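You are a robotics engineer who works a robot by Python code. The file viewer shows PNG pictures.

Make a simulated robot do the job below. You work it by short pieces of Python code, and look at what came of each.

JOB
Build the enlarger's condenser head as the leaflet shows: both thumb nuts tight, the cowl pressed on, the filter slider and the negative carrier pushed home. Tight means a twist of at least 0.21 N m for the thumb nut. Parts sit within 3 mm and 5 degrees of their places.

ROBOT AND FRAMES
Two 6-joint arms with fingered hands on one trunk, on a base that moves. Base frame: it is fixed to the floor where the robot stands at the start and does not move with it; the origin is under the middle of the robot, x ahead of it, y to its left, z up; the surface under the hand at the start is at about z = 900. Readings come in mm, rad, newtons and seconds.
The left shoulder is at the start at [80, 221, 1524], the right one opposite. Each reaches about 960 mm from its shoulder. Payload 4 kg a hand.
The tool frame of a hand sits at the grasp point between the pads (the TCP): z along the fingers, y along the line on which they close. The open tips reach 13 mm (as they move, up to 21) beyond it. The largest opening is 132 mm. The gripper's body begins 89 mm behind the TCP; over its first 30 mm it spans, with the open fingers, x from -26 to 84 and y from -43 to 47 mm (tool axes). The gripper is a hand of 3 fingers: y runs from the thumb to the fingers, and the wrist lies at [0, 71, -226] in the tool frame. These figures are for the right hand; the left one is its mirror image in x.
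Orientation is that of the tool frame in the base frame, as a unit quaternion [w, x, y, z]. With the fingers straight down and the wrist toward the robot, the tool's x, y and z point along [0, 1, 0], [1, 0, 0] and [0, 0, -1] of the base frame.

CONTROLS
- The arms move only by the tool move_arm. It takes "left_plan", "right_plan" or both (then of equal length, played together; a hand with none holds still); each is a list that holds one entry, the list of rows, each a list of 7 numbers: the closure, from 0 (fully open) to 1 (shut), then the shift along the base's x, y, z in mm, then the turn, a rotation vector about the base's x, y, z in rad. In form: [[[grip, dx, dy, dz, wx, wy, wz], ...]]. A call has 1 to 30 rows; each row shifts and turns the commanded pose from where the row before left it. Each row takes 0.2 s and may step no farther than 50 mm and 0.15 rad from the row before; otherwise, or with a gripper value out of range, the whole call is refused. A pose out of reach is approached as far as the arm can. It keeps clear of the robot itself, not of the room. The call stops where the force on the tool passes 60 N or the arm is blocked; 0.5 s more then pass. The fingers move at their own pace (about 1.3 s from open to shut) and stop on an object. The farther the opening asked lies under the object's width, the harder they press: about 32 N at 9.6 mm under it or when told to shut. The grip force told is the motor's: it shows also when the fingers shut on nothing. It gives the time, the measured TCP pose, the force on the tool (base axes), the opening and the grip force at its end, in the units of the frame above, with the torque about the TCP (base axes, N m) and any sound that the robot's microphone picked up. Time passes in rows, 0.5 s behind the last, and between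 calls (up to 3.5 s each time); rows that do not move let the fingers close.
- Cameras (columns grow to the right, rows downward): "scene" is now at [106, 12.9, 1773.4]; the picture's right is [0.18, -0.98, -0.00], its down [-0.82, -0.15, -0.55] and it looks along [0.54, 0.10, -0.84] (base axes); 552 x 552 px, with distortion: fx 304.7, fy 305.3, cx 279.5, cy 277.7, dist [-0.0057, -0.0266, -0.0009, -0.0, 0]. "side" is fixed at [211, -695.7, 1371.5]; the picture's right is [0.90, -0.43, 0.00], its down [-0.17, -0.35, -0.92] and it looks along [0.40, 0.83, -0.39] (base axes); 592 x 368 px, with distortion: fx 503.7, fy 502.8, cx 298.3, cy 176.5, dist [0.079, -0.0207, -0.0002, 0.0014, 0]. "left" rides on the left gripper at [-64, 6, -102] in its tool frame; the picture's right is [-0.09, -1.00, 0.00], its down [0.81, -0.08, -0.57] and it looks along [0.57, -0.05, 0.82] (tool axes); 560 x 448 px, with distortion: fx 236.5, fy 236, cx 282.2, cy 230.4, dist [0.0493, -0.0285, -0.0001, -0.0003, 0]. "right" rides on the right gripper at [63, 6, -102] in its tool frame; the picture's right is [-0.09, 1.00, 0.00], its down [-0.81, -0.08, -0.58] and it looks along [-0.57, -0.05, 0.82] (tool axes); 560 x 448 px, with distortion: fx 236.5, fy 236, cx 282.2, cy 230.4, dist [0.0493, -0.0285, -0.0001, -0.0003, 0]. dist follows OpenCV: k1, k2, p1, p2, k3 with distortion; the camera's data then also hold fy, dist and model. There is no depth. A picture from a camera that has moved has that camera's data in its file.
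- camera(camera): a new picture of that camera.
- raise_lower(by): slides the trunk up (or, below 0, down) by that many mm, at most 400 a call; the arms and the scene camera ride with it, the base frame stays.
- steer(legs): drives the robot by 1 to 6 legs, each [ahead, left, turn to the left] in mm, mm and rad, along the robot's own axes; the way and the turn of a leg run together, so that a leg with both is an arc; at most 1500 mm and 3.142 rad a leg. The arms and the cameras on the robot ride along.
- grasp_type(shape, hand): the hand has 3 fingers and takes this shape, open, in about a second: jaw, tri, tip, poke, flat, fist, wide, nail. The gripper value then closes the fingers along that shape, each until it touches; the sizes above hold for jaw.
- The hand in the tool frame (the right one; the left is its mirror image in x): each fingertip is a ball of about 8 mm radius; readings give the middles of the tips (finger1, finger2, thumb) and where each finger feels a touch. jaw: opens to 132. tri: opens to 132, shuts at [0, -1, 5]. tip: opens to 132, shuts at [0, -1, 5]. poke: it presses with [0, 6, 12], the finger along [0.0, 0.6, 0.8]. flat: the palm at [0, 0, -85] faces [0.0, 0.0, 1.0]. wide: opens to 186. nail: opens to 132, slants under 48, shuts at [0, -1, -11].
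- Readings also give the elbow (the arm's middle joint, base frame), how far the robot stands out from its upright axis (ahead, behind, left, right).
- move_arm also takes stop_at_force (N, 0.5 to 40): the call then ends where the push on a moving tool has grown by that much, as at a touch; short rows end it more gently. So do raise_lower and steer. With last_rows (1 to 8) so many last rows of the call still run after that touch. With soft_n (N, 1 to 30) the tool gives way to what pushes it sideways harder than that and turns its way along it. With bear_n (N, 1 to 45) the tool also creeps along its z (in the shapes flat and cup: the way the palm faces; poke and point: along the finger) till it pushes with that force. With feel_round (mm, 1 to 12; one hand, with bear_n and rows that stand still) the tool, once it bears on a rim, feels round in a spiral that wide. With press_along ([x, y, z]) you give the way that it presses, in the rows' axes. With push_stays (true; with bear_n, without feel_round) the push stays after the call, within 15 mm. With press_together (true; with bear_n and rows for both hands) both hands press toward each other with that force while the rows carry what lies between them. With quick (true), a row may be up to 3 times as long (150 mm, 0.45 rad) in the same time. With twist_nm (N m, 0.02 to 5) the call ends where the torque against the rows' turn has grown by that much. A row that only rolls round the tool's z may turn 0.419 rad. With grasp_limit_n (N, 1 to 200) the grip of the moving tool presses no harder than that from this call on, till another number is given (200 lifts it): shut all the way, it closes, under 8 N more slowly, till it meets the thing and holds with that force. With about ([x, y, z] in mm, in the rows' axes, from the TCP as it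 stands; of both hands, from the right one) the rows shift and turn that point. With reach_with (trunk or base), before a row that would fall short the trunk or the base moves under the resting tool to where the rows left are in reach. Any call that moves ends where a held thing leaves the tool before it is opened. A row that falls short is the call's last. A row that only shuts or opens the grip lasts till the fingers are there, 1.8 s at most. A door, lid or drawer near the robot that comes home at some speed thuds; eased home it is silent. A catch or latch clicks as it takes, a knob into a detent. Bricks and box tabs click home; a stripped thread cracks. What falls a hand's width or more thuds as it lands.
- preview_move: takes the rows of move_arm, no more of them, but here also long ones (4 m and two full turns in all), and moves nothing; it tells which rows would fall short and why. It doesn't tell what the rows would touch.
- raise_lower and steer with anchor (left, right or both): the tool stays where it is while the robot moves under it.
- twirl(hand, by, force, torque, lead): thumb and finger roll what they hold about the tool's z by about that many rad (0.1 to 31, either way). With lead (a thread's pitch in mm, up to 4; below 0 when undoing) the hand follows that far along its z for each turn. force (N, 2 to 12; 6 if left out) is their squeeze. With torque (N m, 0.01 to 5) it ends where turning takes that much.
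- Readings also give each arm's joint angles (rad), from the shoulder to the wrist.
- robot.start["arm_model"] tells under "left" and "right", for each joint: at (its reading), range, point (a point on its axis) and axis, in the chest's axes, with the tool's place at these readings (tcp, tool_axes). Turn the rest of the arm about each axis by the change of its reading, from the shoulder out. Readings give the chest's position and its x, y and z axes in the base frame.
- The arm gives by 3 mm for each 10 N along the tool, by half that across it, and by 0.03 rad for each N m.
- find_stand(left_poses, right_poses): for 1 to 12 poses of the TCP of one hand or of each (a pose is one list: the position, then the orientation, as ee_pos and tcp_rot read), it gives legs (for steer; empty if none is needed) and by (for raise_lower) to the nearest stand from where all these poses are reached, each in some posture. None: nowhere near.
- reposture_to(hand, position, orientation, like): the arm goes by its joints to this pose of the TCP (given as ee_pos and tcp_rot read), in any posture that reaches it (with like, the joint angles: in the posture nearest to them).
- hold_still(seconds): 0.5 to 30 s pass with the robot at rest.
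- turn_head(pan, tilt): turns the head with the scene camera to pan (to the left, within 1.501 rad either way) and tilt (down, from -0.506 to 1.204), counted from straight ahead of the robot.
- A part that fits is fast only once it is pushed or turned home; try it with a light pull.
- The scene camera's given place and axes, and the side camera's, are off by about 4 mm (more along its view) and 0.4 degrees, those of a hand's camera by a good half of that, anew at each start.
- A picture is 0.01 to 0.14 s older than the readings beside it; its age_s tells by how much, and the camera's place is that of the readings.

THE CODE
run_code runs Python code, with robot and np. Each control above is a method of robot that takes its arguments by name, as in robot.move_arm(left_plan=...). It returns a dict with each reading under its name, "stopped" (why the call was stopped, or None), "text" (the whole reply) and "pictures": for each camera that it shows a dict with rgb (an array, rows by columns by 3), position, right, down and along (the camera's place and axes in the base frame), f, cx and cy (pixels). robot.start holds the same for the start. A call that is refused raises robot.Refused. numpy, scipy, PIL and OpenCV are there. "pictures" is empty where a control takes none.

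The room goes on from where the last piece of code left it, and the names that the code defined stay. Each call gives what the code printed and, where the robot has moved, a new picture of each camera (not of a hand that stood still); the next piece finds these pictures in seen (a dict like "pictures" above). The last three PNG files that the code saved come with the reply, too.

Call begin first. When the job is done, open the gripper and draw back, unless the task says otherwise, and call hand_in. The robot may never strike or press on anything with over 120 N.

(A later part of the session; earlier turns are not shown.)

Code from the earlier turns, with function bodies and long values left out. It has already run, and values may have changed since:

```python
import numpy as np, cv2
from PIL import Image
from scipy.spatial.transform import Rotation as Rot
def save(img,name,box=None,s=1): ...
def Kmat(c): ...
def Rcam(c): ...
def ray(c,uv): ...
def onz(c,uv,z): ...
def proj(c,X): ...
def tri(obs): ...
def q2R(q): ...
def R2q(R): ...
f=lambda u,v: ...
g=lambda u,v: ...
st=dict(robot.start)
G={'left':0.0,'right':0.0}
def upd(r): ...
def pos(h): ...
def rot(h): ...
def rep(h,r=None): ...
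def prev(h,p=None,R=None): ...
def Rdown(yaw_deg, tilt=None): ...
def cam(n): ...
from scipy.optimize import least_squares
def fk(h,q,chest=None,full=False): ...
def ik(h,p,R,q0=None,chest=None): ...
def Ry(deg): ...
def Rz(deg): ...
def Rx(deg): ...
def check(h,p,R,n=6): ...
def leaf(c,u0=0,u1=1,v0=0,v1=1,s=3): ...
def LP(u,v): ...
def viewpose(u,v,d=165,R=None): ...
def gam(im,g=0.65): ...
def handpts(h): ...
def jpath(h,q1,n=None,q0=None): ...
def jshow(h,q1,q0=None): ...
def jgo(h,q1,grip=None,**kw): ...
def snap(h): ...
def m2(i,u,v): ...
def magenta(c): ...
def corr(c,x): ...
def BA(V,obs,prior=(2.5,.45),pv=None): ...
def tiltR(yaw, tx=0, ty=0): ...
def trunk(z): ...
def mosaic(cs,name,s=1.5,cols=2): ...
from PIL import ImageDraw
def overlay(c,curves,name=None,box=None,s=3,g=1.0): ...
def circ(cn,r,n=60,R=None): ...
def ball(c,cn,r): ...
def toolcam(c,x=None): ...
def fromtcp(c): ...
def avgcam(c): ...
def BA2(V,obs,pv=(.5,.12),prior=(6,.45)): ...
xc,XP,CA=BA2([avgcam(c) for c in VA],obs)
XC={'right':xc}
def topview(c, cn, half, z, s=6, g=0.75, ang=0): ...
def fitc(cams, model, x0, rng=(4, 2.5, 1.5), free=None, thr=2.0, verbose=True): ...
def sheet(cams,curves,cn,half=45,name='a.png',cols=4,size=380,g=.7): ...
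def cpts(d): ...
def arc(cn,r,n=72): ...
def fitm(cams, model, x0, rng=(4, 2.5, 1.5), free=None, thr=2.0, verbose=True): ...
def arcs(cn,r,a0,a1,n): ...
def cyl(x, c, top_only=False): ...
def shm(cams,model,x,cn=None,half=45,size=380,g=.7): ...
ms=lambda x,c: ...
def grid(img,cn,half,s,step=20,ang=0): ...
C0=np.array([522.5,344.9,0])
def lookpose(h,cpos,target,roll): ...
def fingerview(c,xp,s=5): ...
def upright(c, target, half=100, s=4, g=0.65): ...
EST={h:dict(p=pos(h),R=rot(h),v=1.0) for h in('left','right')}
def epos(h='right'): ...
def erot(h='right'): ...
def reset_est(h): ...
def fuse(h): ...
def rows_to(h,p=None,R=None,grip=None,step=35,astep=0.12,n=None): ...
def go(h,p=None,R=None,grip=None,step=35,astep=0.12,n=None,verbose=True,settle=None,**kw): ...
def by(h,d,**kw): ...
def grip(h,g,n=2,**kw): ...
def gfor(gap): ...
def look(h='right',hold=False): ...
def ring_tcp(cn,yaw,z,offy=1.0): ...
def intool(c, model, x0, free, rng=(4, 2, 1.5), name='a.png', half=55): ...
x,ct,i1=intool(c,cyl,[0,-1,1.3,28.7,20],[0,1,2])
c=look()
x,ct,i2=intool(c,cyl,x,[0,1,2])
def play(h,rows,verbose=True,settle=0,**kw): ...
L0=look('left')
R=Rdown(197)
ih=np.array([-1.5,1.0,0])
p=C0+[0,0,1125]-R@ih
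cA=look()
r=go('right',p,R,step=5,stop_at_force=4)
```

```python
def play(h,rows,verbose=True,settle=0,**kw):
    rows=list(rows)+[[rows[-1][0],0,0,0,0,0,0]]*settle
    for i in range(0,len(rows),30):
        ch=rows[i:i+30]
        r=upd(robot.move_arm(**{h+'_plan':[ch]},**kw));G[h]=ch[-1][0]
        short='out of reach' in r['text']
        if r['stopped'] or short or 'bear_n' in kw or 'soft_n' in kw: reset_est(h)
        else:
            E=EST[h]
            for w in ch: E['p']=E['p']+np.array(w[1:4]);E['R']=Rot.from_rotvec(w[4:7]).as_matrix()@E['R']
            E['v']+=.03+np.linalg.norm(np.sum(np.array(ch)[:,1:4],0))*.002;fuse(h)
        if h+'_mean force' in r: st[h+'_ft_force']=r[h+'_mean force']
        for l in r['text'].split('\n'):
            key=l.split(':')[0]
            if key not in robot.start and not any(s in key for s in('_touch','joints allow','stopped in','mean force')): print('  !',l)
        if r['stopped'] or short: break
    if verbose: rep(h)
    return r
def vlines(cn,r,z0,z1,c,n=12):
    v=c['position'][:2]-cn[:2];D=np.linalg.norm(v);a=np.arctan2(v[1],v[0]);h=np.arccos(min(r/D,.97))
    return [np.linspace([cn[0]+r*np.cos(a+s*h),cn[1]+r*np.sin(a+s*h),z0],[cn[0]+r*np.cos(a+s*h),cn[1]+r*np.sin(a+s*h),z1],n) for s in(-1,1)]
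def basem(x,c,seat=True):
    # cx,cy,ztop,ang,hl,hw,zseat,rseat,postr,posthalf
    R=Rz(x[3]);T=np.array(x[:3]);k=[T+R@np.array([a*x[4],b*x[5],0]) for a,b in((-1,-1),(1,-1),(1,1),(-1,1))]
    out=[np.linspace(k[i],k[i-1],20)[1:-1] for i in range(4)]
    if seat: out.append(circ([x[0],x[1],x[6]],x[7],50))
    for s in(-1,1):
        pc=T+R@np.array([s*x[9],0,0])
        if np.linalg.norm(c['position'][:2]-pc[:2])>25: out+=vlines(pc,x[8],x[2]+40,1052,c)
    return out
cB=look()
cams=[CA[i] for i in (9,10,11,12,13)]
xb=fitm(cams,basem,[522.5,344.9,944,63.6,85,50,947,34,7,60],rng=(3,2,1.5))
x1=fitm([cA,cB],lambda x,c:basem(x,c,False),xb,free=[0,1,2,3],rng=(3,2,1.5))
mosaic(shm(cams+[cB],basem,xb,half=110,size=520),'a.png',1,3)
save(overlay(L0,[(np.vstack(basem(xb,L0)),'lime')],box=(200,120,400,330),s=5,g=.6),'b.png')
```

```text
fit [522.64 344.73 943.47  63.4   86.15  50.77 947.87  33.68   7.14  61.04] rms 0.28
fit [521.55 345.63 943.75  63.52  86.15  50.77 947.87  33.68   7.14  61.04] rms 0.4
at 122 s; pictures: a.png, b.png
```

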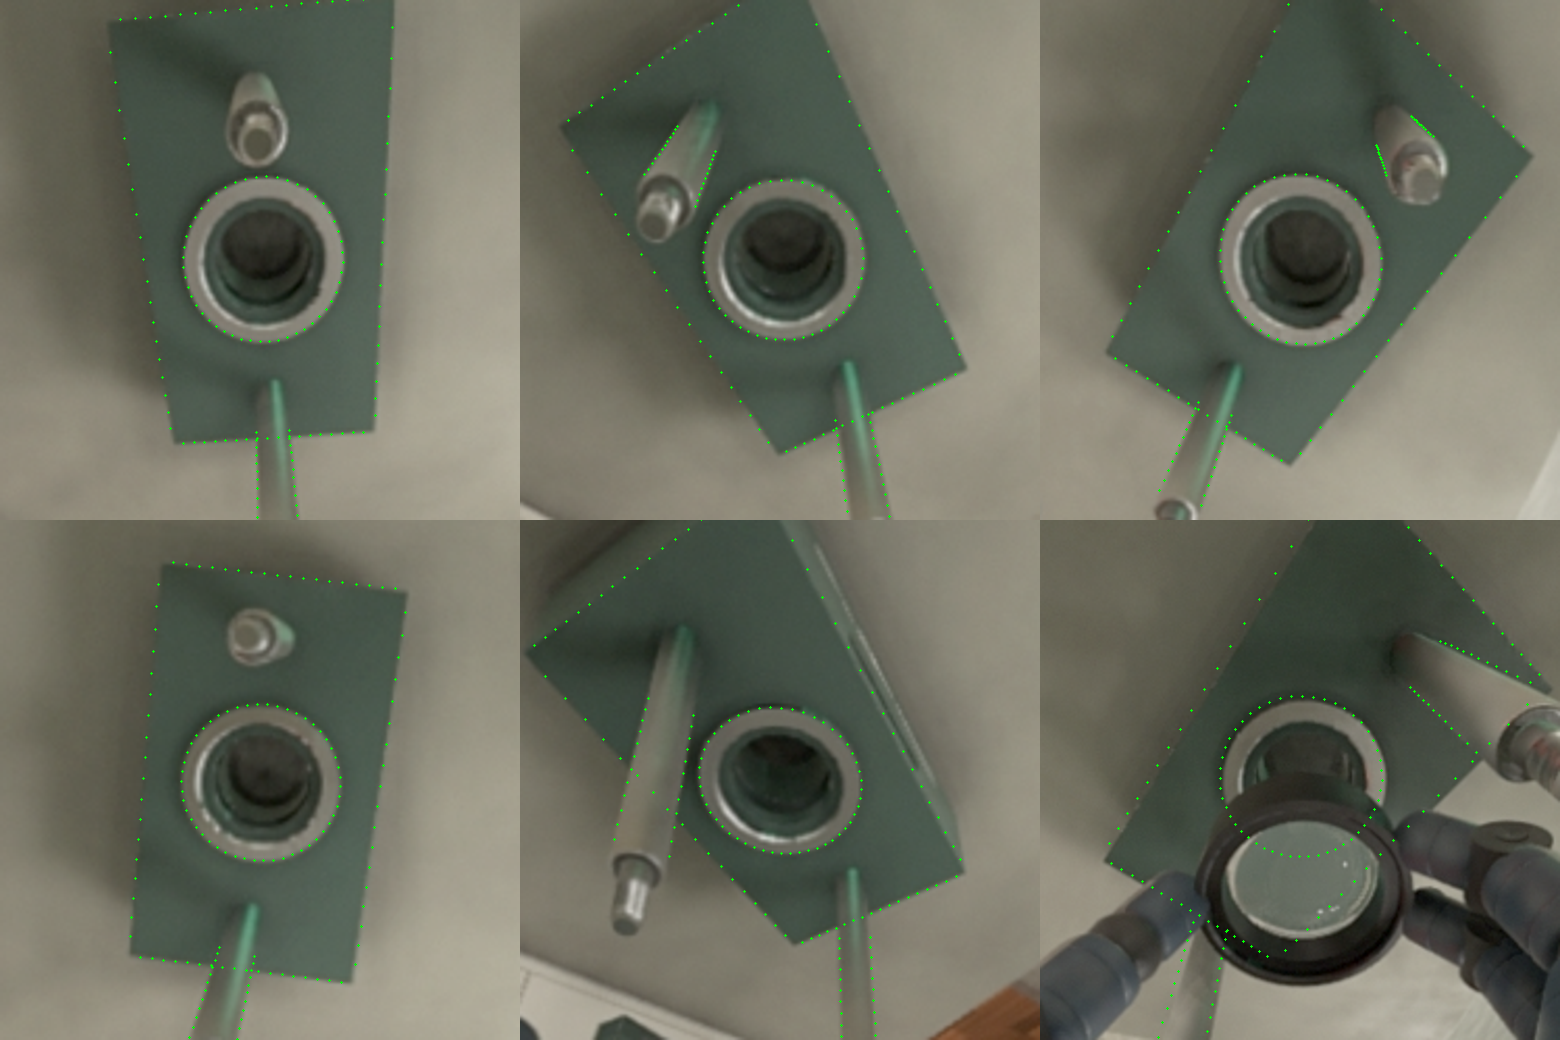

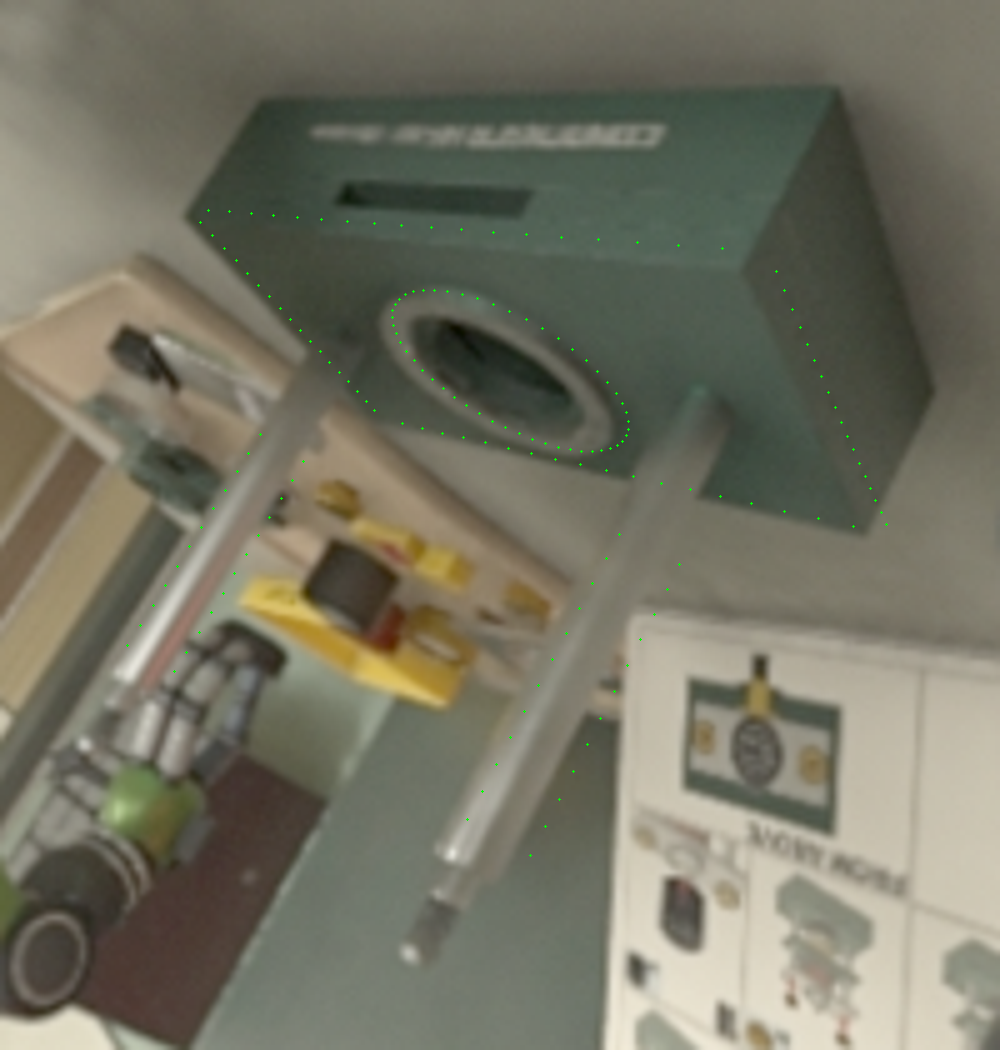

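```python
ANG=63.5
def B(a,f,z,c0=None): # a along the posts (to the left), f toward the front
    return (C0 if c0 is None else c0)*[1,1,0]+Rz(ANG)@np.array([a,f,0])+[0,0,z]
C0=np.array([522.2,345.0,0])
pk=lambda u,v:np.array([200+(u+.5)/5-.5,120+(v+.5)/5-.5])
def res(x):
    c=corr(L0,x[:6]);zt,zb,zp=x[6:9]
    P_=[(B(-85,50,zt),pk(188,217)),(B(85,50,zt),pk(744,268)),(B(85,-50,zt),pk(866,533)),(B(-85,50,zb),pk(262,100)),(B(85,50,zb),pk(834,88)),(B(85,-50,zb),pk(934,391)),(B(60,0,zp),pk(412,957)),(B(0,0,zt+4),pk(503,370))]
    return np.r_[np.concatenate([proj(c,X)-uv for X,uv in P_]),x[:3]/[3,3,7]*.4,x[3:6]/.5*.4,(zt-945)/2*.4,(zp-1079)/2*.4]
s=least_squares(res,np.r_[np.zeros(6),945,903,1079]);print(s.x,s.fun)
XC['left']=s.x[:6]
def setleft(c): # the left hand stands still: reuse the solved pose
    d=dict(LC);d['rgb']=c['rgb'];return d
LC=corr(L0,s.x[:6])
def lookL(): return setleft(robot.camera(camera='left')['pictures']['left'])
def onplane(c,uv,p0,n):
    d=ray(c,uv);o=c['position'];return o+d*(np.dot(p0-o,n)/np.dot(d,n))
for uv in((349,180),(334,207),(533,188),(520,216)):
    X=onplane(LC,pk(*uv),B(0,50,0),Rz(ANG)[:,1]);print('slot',Rz(ANG).T@(X-C0))
def uover(c,target,curves=(),half=80,s=5,g=.6):
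    t=np.array(target,float);a=t-c['position'];dist=np.linalg.norm(a);a/=dist;r=np.cross(a,[0,0,1.]);r/=np.linalg.norm(r);d=np.cross(a,r)
    hx,hy=(half,half) if np.isscalar(half) else half
    im=Image.fromarray(upright(c,target,half,s,g));dr=ImageDraw.Draw(im)
    for X,col in curves:
        Y=np.array(X).reshape(-1,3)-c['position'];Y=Y*(dist/(Y@a))[:,None]
        for u,v in zip((Y@r+hx)*s,(Y@d+hy)*s): dr.ellipse([u-1,v-1,u+1,v+1],fill=col)
    return np.array(im)
def sidecyl(x,c):
    # outline valid from any height: both rims' outer halves and the two flanks
    v=c['position'][:2]-x[:2];D=np.linalg.norm(v);a=np.arctan2(v[1],v[0]);h=np.arccos(min(x[3]/max(D,1e-6),.97))
    T=np.array(x[:3]);B_=T-[0,0,x[4]]
    out=[arcs(T,x[3],a+h,a+2*np.pi-h,20) if c['position'][2]>T[2] else arcs(T,x[3],a-h,a+h,20),arcs(B_,x[3],a-h,a+h,20)]
    return out+vlines(T,x[3],T[2],B_[2],c,12)
l=lookL();cn=epos()+erot()@[-1.5,1,0]
x=fitm([l,cB],sidecyl,[cn[0],cn[1],cn[2],28.7,20],rng=(3,2,1.5));print('in tool',erot().T@(x[:3]-epos()))
save(uover(l,C0+[0,0,1010],[(np.vstack(sidecyl(x,l)),'lime'),(np.vstack(basem([C0[0],C0[1],s.x[6],ANG,85,50,s.x[6]+4,33.3,7,60],l)),'red')],half=100,s=5),'a.png')
```

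```text
[   1.55   -2.01   -6.68   -0.79    0.09    0.02  943.68  902.44 1081.29] [ 0.09 -0.49 -0.5  -0.9   0.07 -0.29  0.56 -0.01  0.4   0.19 -0.05  0.32  0.44  0.13 -0.98  1.26  0.21 -0.27 -0.38 -0.63  0.07  0.01 -0.26  0.46]
slot [-30.71  50.   928.96]
slot [-29.96  50.   937.46]
slot [ 27.65  50.   928.69]
slot [ 28.61  50.   936.31]
fit [ 522.57  346.55 1038.51   29.05   22.01] rms 0.4
in tool [-3.24  0.32  1.11]
at 122 s; pictures: a.png
```

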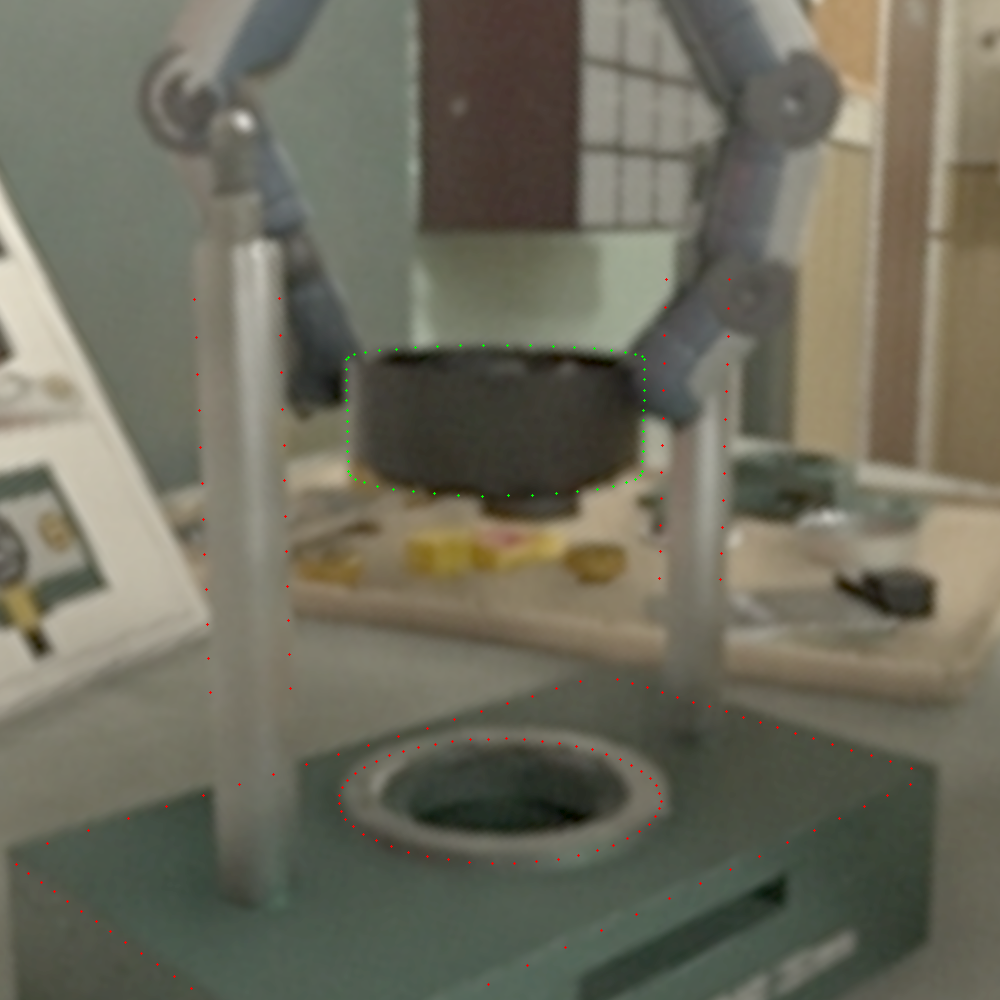

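```python
def refine_cam(c,model,rng=(3,2,1.5)):
    Rc=Rcam(c);o=c['position']
    def m(x,cc):
        Rm=Rot.from_rotvec(x[3:6]/100).as_matrix()
        return [o+((((X-o)@Rc)-x[:3])@Rm)@Rc.T for X in model(x[6:],c)]
    return m
def bl(x,c):
    zt,zb,zs,rs=x
    out=[np.linspace(B(-85,50,zb),B(85,50,zb),30),np.linspace(B(85,50,zb),B(85,-50,zb),15),np.linspace(B(85,-50,zb),B(85,-50,zt),10),np.linspace(B(-85,50,zb),B(-85,50,zt),10),np.linspace(B(85,50,zb),B(85,50,zt),10),
      np.linspace(B(-85,50,zt),B(-85,-50,zt),15),np.linspace(B(-85,-50,zt),B(85,-50,zt),30),np.linspace(B(85,50,zt),B(85,-50,zt),15),circ(B(0,0,zs),rs,50)]
    for s_ in(-1,1): out+=vlines(B(60*s_,0,0),7,zt+15,1055,c,25)
    return out
x=fitm([LC],refine_cam(LC,bl),[0,0,0,0,0,0,944,902.5,947.5,33.7],free=[0,1,2,3,4,5,7,8,9],rng=(2.5,2,1.5,1.2))
LC2=corr(LC,x[:6]);print(LC2['position']-LC['position']);xbl=x[6:]
p=epos();p[2]=981
r=go('right',p,step=4,stop_at_force=4)
LC=LC2
l=lookL();c=look(hold=True)
cn=epos()+erot()@[-2,1,0]
x=fitm([l,c],sidecyl,[cn[0],cn[1],cn[2],29,20],rng=(3,2,1.5));print('in tool',erot().T@(x[:3]-epos()))
x1=fitm([c],lambda x,c:basem(x,c,False),[C0[0],C0[1],944,ANG,85,50,947.5,33.7,7,60],free=[0,1,3],rng=(3,2,1.5))
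save(uover(l,C0+[0,0,980],[(np.vstack(sidecyl(x,l)),'lime'),(np.vstack(bl(xbl,l)),'red')],half=(100,90),s=5),'a.png')
```

```text
fit [ -1.8    0.55   3.42   0.46   0.89   0.07 944.   901.9  948.77  33.26] rms 0.22
[ 0.12 -3.86  0.59]
right pos [524.2 343.3 980. ] z [ 0.  0. -1.] y [-0.96 -0.29 -0.  ] F [-0.3, 0.0, -0.7] T [-0.03, -0.01, -0.01] gap 50.7 gf 14.8 stop: None
fit [523.33 344.7  982.97  28.25  25.59] rms 0.45
in tool [-1.37  0.23 -2.31]
fit [521.77 344.35 944.    63.41  85.    50.   947.5   33.7    7.    60.  ] rms 0.24
at 126 s; pictures: scene, right, side, a.png
```

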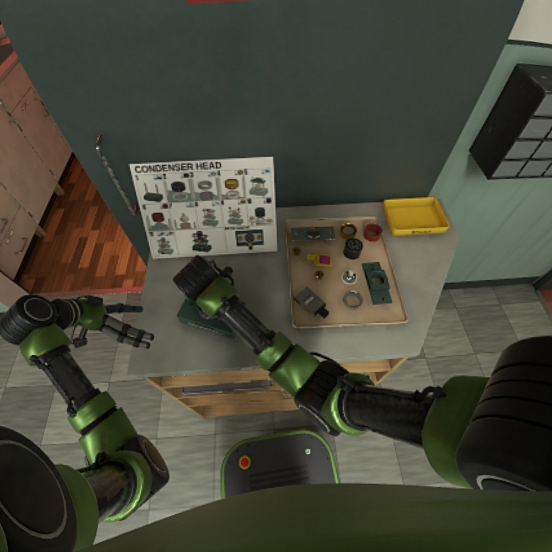

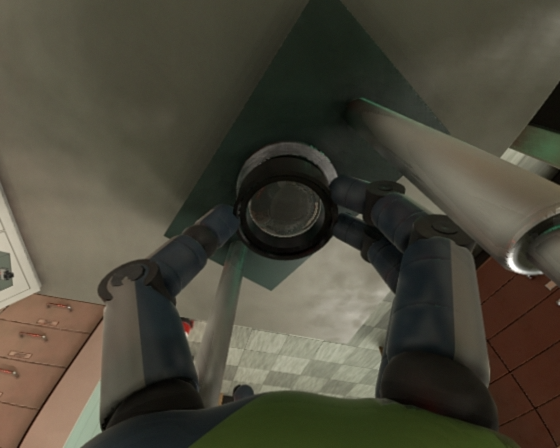

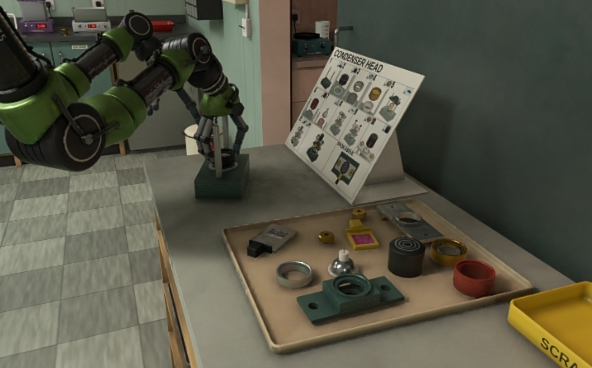

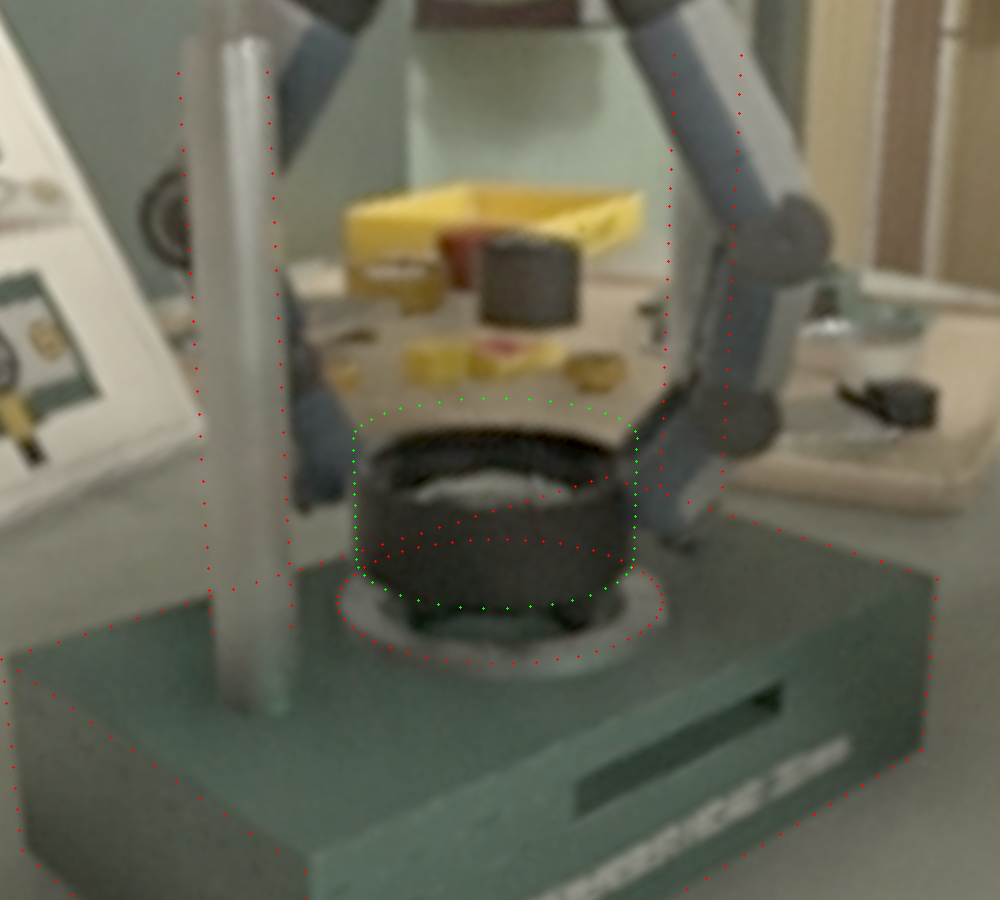

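```python
ZT=946.5
xbl=np.array([ZT,ZT-42.1,ZT+4.5,33.3])
def solveL(l,first=False):
    global LC
    c=dict(LC);c['rgb']=l['rgb']
    m=lambda x,cc:[a for i,a in enumerate(bl(x,cc)) if i!=8]
    x=fitm([c],refine_cam(c,m),np.r_[np.zeros(6),xbl],free=[0,1,2,3,4,5] if first else [3,4,5],rng=(3,2,1.5,1.2),verbose=first)
    c=corr(c,x[:6])
    if first: LC=c
    return c
LC['position']=LC['position']+[0,0,2.5]
solveL(L0,True)
def lookL(): return solveL(robot.camera(camera='left')['pictures']['left'])
by('right',[-1.5,-.4,0])
r=by('right',[0,0,-15],step=1,stop_at_force=3)
r=play('right',[[G['right'],0,0,0,0,0,0]]*8,bear_n=6);print(r['text'][-600:])
l=lookL()
save(uover(l,C0+[0,0,980],[(np.vstack(sidecyl(np.r_[C0[:2],971,29,20],l)),'lime'),(np.vstack(bl(xbl,l)),'red')],half=(100,70),s=6),'a.png')
```

```text
fit [  0.    -0.09   0.06  -0.03   0.01  -0.06 946.5  904.4  951.    33.3 ] rms 0.25
right pos [523.8 343.2 980.4] z [ 0.  0. -1.] y [-0.96 -0.29 -0.  ] F [0.19, -0.16, -0.93] T [0.0, -0.02, 0.0] gap 50.7 gf 15.4 stop: None
right pos [522.3 343.5 971.5] z [ 0.  0. -1.] y [-0.96 -0.29 -0.  ] F [-0.4, -0.8, 0.1] T [-0.02, 0.05, 0.02] gap 50.7 gf 15.3 stop: stopped in row 14 (right hand): the force on the tool changed by as much as was asked; the commanded pose now lies on the row's line, as far along as the tool got
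right pos [522.1 343.1 971.1] z [ 0.  0. -1.] y [-0.96 -0.29 -0.  ] F [-0.08, 1.16, 3.9] T [0.0, 0.01, 0.03] gap 50.7 gf 15.0 stop: None
ht_fingertips: [[12.1, 31.7, 4.7], [-12.5, 34.0, 4.8], [-0.5, -34.9, 3.6]]
right_touch: [[10.1, 27.1, 4.5], [-10.2, 27.6, 5.0], [-0.6, -27.7, 3.6]]
right_joint angles: [-0.717, 0.326, 0.0, 1.531, -0.283, -1.211, -2.71]
right_elbow: [200.4, 99.3, 1138.3]
right joints allow a turn about the tool's z of: [1.571, -0.175]
trunk travel left (down, up): [-733.0, 107.0]
robot x, y, heading: [1.7, 215.3, -0.001]
stands out: [594.0, 290.0, 490.0, 320.0]
chest position: [2.2, 218.1, 1480.3]
chest axes: [[1.0, -0.0002, -0.0016], [0.0002, 1.0, -0.0013], [0.0016, 0.0013, 1.0]]
head pan, tilt: [-0.15, 1.002]
at 132 s; pictures: scene, right, side, a.png
```

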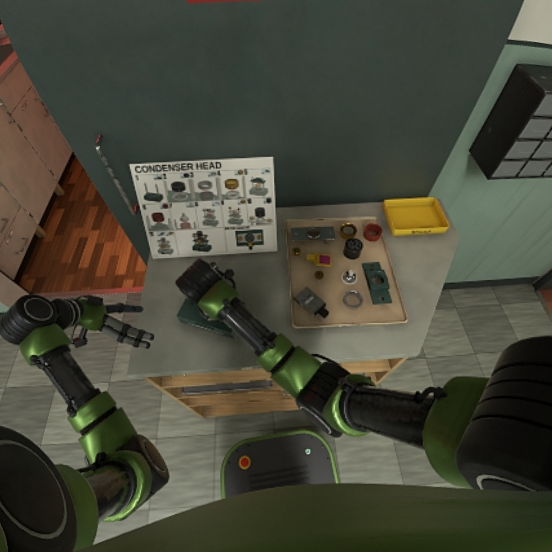

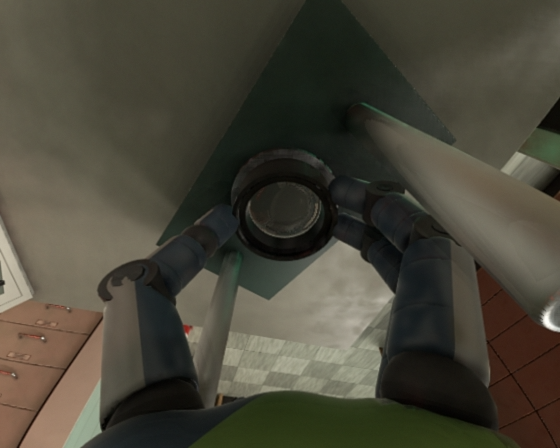

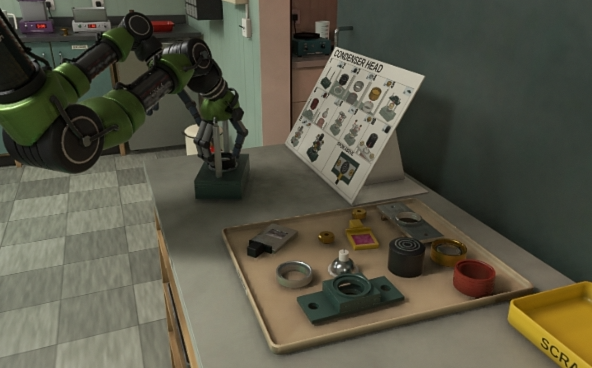

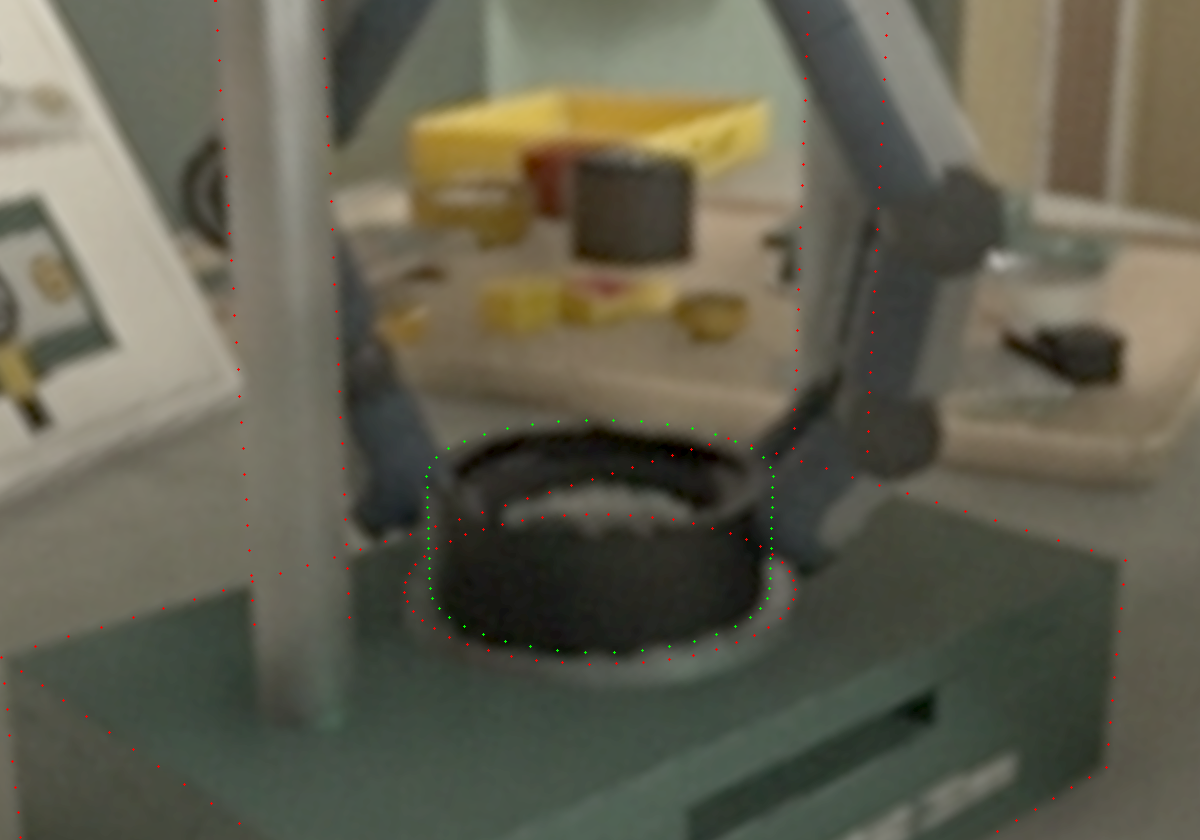

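```python
grip('right',gfor(70),n=3)
r=by('right',[0,0,40],step=5,stop_at_force=5)
c=look(hold=True);l=lookL()
x=fitm([l,c],sidecyl,[C0[0],C0[1],971,29,20],rng=(2.5,2,1.5))
x1=fitm([c],lambda x,c:basem(x,c,False),[C0[0],C0[1],ZT,ANG,85,50,947.5,33.7,7,60],free=[0,1,2,3],rng=(3,2,1.5))
a=uover(l,C0+[0,0,970],[(np.vstack(sidecyl(x,l)),'lime')],half=(70,50),s=6)
b=sheet([c],[(circ(B(0,0,971),29,30),'lime'),(circ(B(0,0,951),33.5,30),'red')],B(0,0,965),50,None,size=600,g=.55)[0]
save(np.hstack([a,b]),'a.png')
r=go('right',np.r_[epos()[:2],1125],step=15)
```

```text
right pos [521.9 343.3 971.2] z [ 0.  0. -1.] y [-0.96 -0.29 -0.  ] F [0.32, 0.03, 0.35] T [-0.01, -0.01, 0.01] gap 69.2 gf 0.1 stop: None
right pos [ 523.2  341.9 1008.8] z [ 0.  0. -1.] y [-0.96 -0.29 -0.  ] F [0.3, 0.8, -0.2] T [-0.04, -0.05, 0.01] gap 69.2 gf 0.1 stop: None
fit [521.43 345.84 971.    29.11  20.25] rms 0.46
fit [521.75 344.15 948.86  63.44  85.    50.   947.5   33.7    7.    60.  ] rms 0.21
right pos [ 524.4  342.5 1122.6] z [ 0.  0. -1.] y [-0.96 -0.29 -0.  ] F [-0.74, 0.03, 0.07] T [-0.01, -0.03, 0.0] gap 69.3 gf 0.1 stop: None
at 139 s; pictures: scene, right, side, a.png
```

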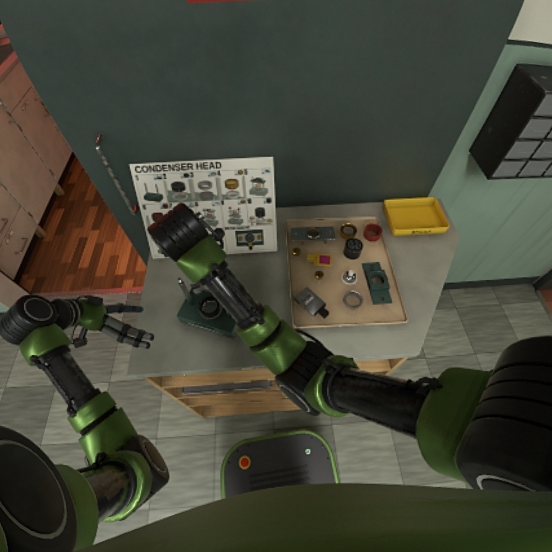

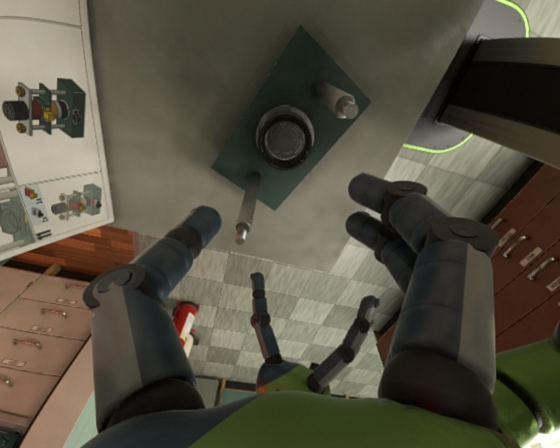

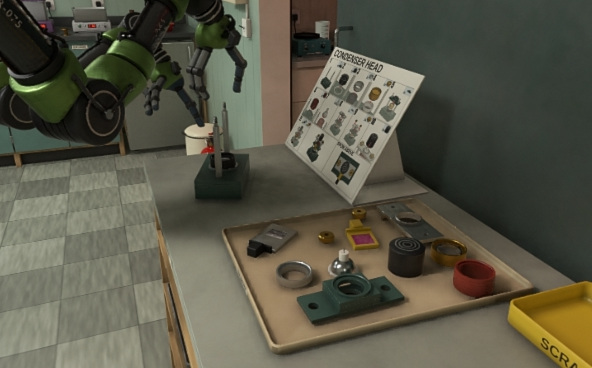

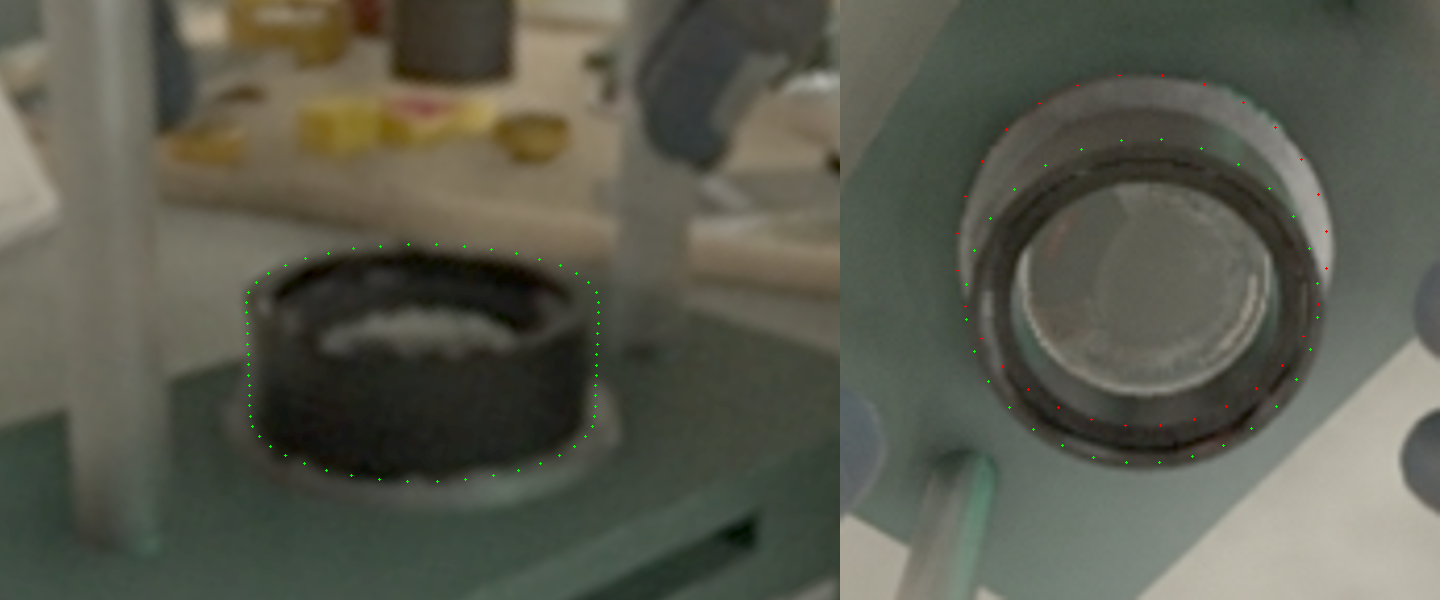

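```python
def to_tray(p,yaw,g):
    go('right',[525,250,1125],Rdown(185),step=35,verbose=False,settle=0)
    go('right',[540,50,1100],Rdown(150),step=35,verbose=False,settle=0)
    go('right',p,Rdown(yaw),grip=g,step=30)
def to_base(p,R,z=1125):
    go('right',[560,20,z],Rdown(150),step=30,verbose=False,settle=0)
    go('right',[525,220,z],Rdown(175),step=30,verbose=False,settle=0)
    go('right',[p[0],p[1],z],R,step=30)
to_tray([500,-79,975],148,gfor(70))
c=look();c1=c
go('right',[500,-79,950])
c=look()
top=lambda x,c:[circ(x[:3],x[3],60)]
x=fitm([c,c1,CA[0],CA[5]],cyl,[499.5,-79.3,924,29.3,11],rng=(2,1.5,1.2))
mosaic(shm([c,c1],cyl,x,half=50,size=700),'a.png',1,2)
```

```text
right pos [500.  -79.6 975.5] z [ 0.  0. -1.] y [-0.85  0.53  0.  ] F [0.44, -0.41, 0.35] T [-0.05, 0.01, 0.03] gap 69.3 gf 0.1 stop: None
right pos [498.4 -77.7 948.4] z [-0. -0. -1.] y [-0.85  0.53 -0.  ] F [0.24, -0.06, -0.17] T [-0.01, 0.04, 0.03] gap 69.3 gf 0.1 stop: None
fit [499.85 -79.3  921.77  29.46   8.74] rms 0.33
at 145 s; pictures: scene, right, side, a.png
```

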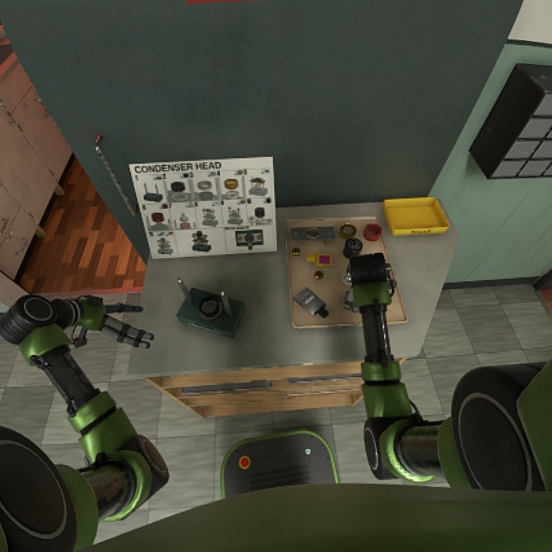

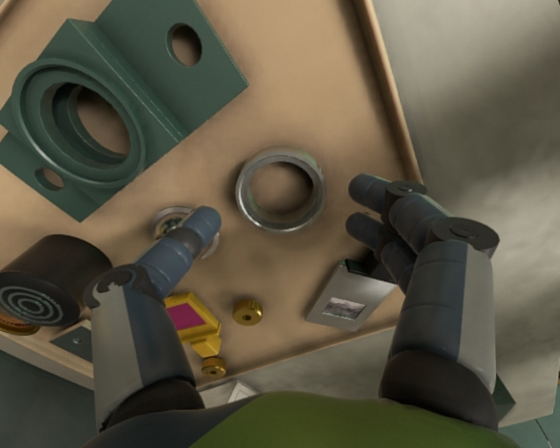

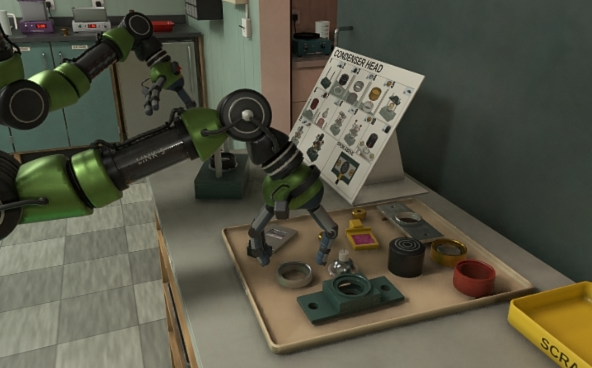

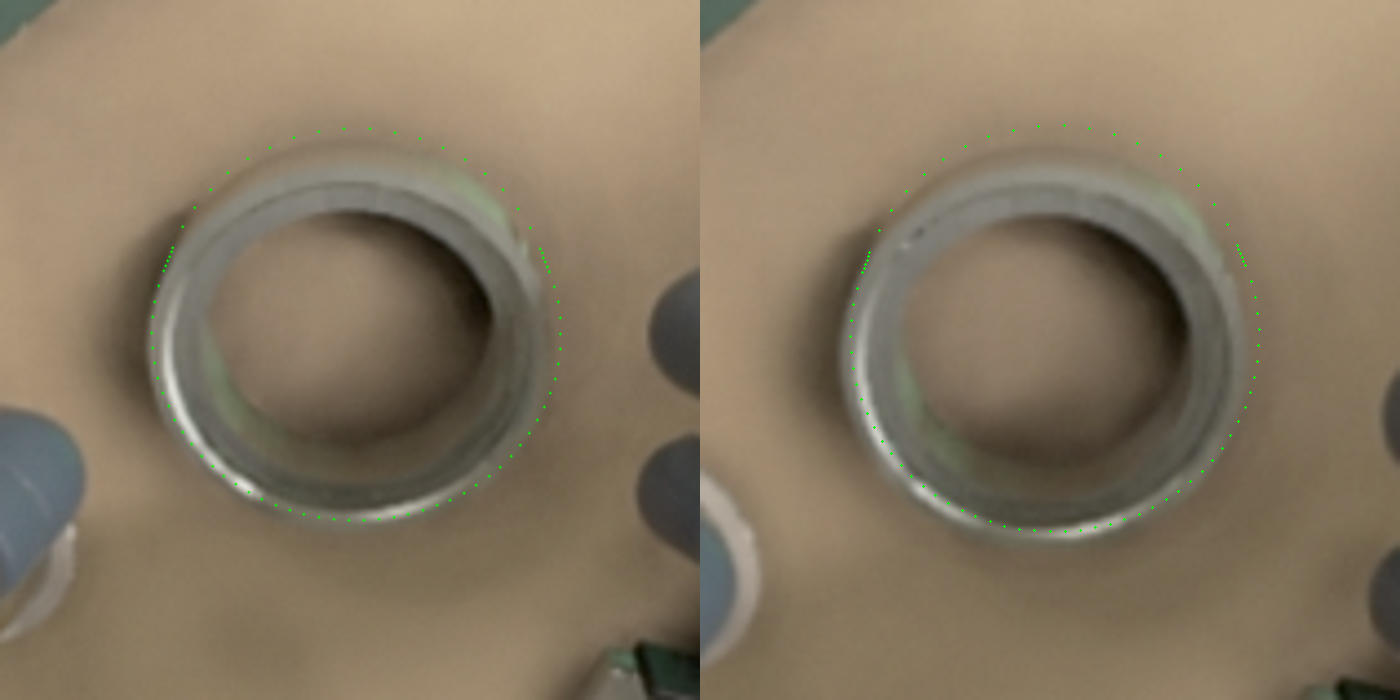

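```python
p,R=ring_tcp((500.6,-79.4),148,923.5)
r=go('right',p,R,step=3,stop_at_force=4)
r=grip('right',gfor(44),n=3,grasp_limit_n=10);print(st['right_fingertips'],r.get('right_touch'))
by('right',[0,0,10],step=4);r=by('right',[0,0,60],step=15);print(st['right_fingertips'],r.get('right_touch'))
c=look();x,ct,i2=intool(c,cyl,[0,-1,-1,29,10],[0,1,2])
```

```text
right pos [503.8 -80.7 924.7] z [-0. -0. -1.] y [-0.85  0.53 -0.  ] F [0.7, -0.1, 0.4] T [0.0, 0.03, -0.01] gap 69.3 gf 0.0 stop: None
right pos [503.9 -80.6 924.8] z [ 0.  0. -1.] y [-0.85  0.53  0.  ] F [0.02, 0.18, 0.06] T [0.01, 0.01, 0.02] gap 50.7 gf 10.1 stop: None
[[11.9, 33.5, 5.3], [-12.0, 34.0, 5.8], [-0.6, -33.8, 4.6]] [[9.6, 27.4, 4.9], [-8.5, 29.3, 5.5], [-0.8, -29.2, 4.1]]
right pos [502.9 -79.4 933.7] z [ 0.  0. -1.] y [-0.85  0.53  0.  ] F [-0.35, 0.23, 0.15] T [-0.01, -0.01, 0.0] gap 51.0 gf 10.1 stop: None
right pos [504.2 -78.6 994.2] z [ 0.  0. -1.] y [-0.85  0.53  0.  ] F [-0.22, -0.16, -0.26] T [0.0, -0.03, -0.01] gap 51.0 gf 9.8 stop: None
[[11.9, 33.5, 5.3], [-12.1, 33.9, 5.2], [-0.6, -33.8, 4.6]] [[10.0, 28.2, 5.1], [-9.0, 29.3, 4.9], [-1.0, -28.2, 4.2]]
fit [-1.04 -0.56 -5.18 29.   10.  ] rms 0.53
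at 151 s; pictures: scene, right, side, a.png
```

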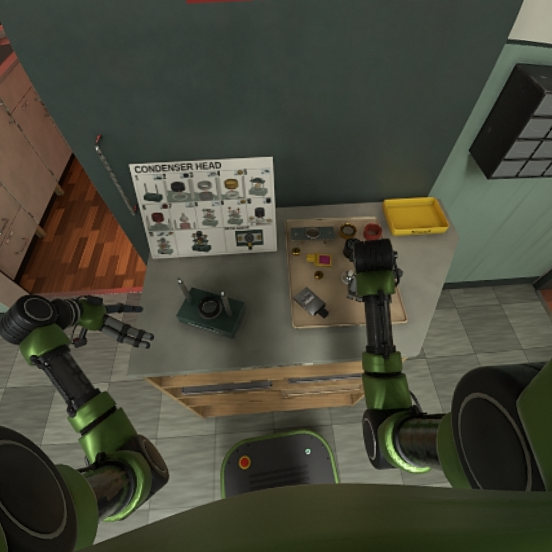

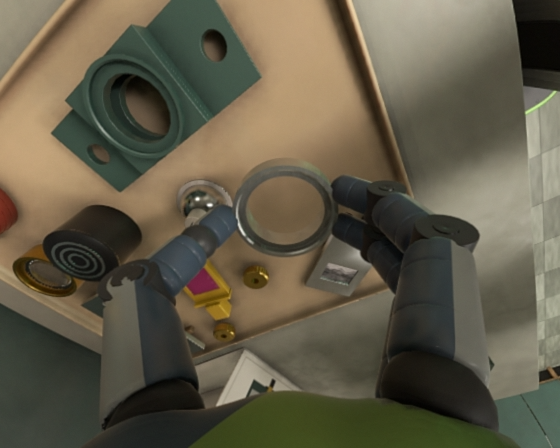

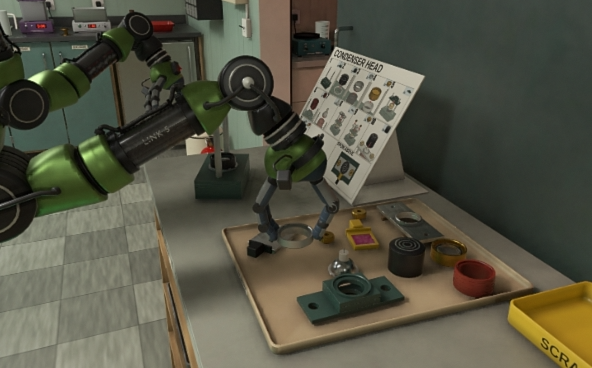

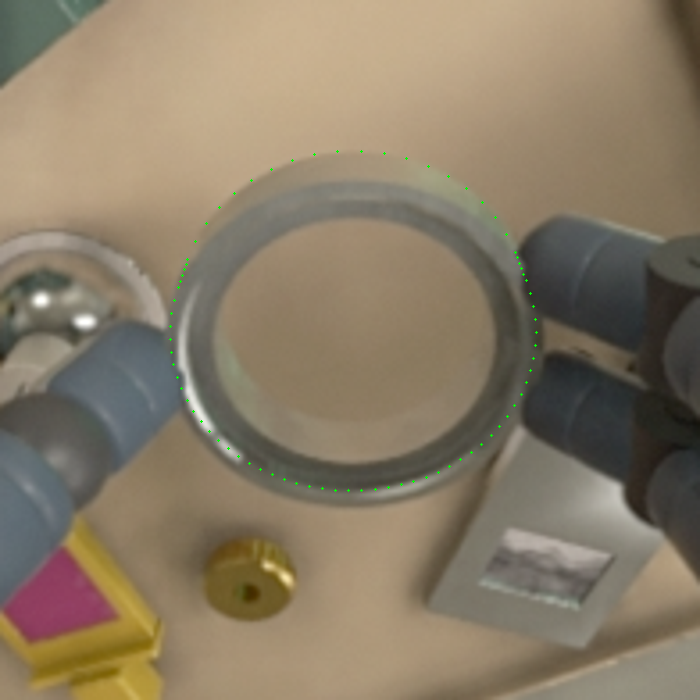

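```python
x,ct,i2=intool(c,cyl,[-1,-.6,0,29,12],[0,1,2,4],rng=(1.5,1.2),name='b.png')
R=Rdown(197);ih=np.array([-1.0,0.6,0])
CS=np.array([521.7,344.6,0])
p=CS+[0,0,996]-R@ih
to_base(p,R)
go('right',[p[0],p[1],1020],R,step=15)
r=go('right',p,R,step=4,stop_at_force=4)
c=look(hold=True);l=lookL();cn=epos()+erot()@ih
x=fitm([l,c],sidecyl,[cn[0],cn[1],cn[2],29,12],rng=(2,1.5,1.2));print('in tool',erot().T@(x[:3]-epos()))
x1=fitm([c],lambda x,c:basem(x,c,False),[C0[0],C0[1],ZT,ANG,85,50,947.5,33.7,7,60],free=[0,1,3],rng=(3,2,1.5))
save(uover(l,C0+[0,0,980],[(np.vstack(sidecyl(np.r_[C0[:2],x[2],29,12],l)),'lime'),(np.vstack(sidecyl(np.r_[C0[:2],971,29,20],l)),'red')],half=(70,50),s=8),'a.png')
```

```text
fit [-0.62 -0.64 -0.09 29.   12.99] rms 0.21
right pos [ 523.4  343.5 1127.1] z [-0.01 -0.   -1.  ] y [-0.95 -0.3   0.01] F [0.22, 0.23, -0.49] T [-0.04, 0.06, 0.01] gap 51.1 gf 10.4 stop: None
right pos [ 522.9  343.5 1022.4] z [-0. -0. -1.] y [-0.95 -0.3   0.  ] F [-0.2, 0.35, -0.62] T [-0.01, 0.0, 0.0] gap 51.1 gf 9.9 stop: None
right pos [523.6 343.4 995.5] z [ 0.   -0.01 -1.  ] y [-0.96 -0.29 -0.  ] F [-0.7, -0.1, -0.1] T [-0.02, 0.02, 0.02] gap 51.1 gf 9.9 stop: None
fit [522.19 344.76 993.48  29.36  12.38] rms 0.21
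in tool [-1.24  0.37  2.36]
fit [521.68 344.58 946.5   63.39  85.    50.   947.5   33.7    7.    60.  ] rms 0.35
at 162 s; pictures: scene, right, side, b.png, a.png
```

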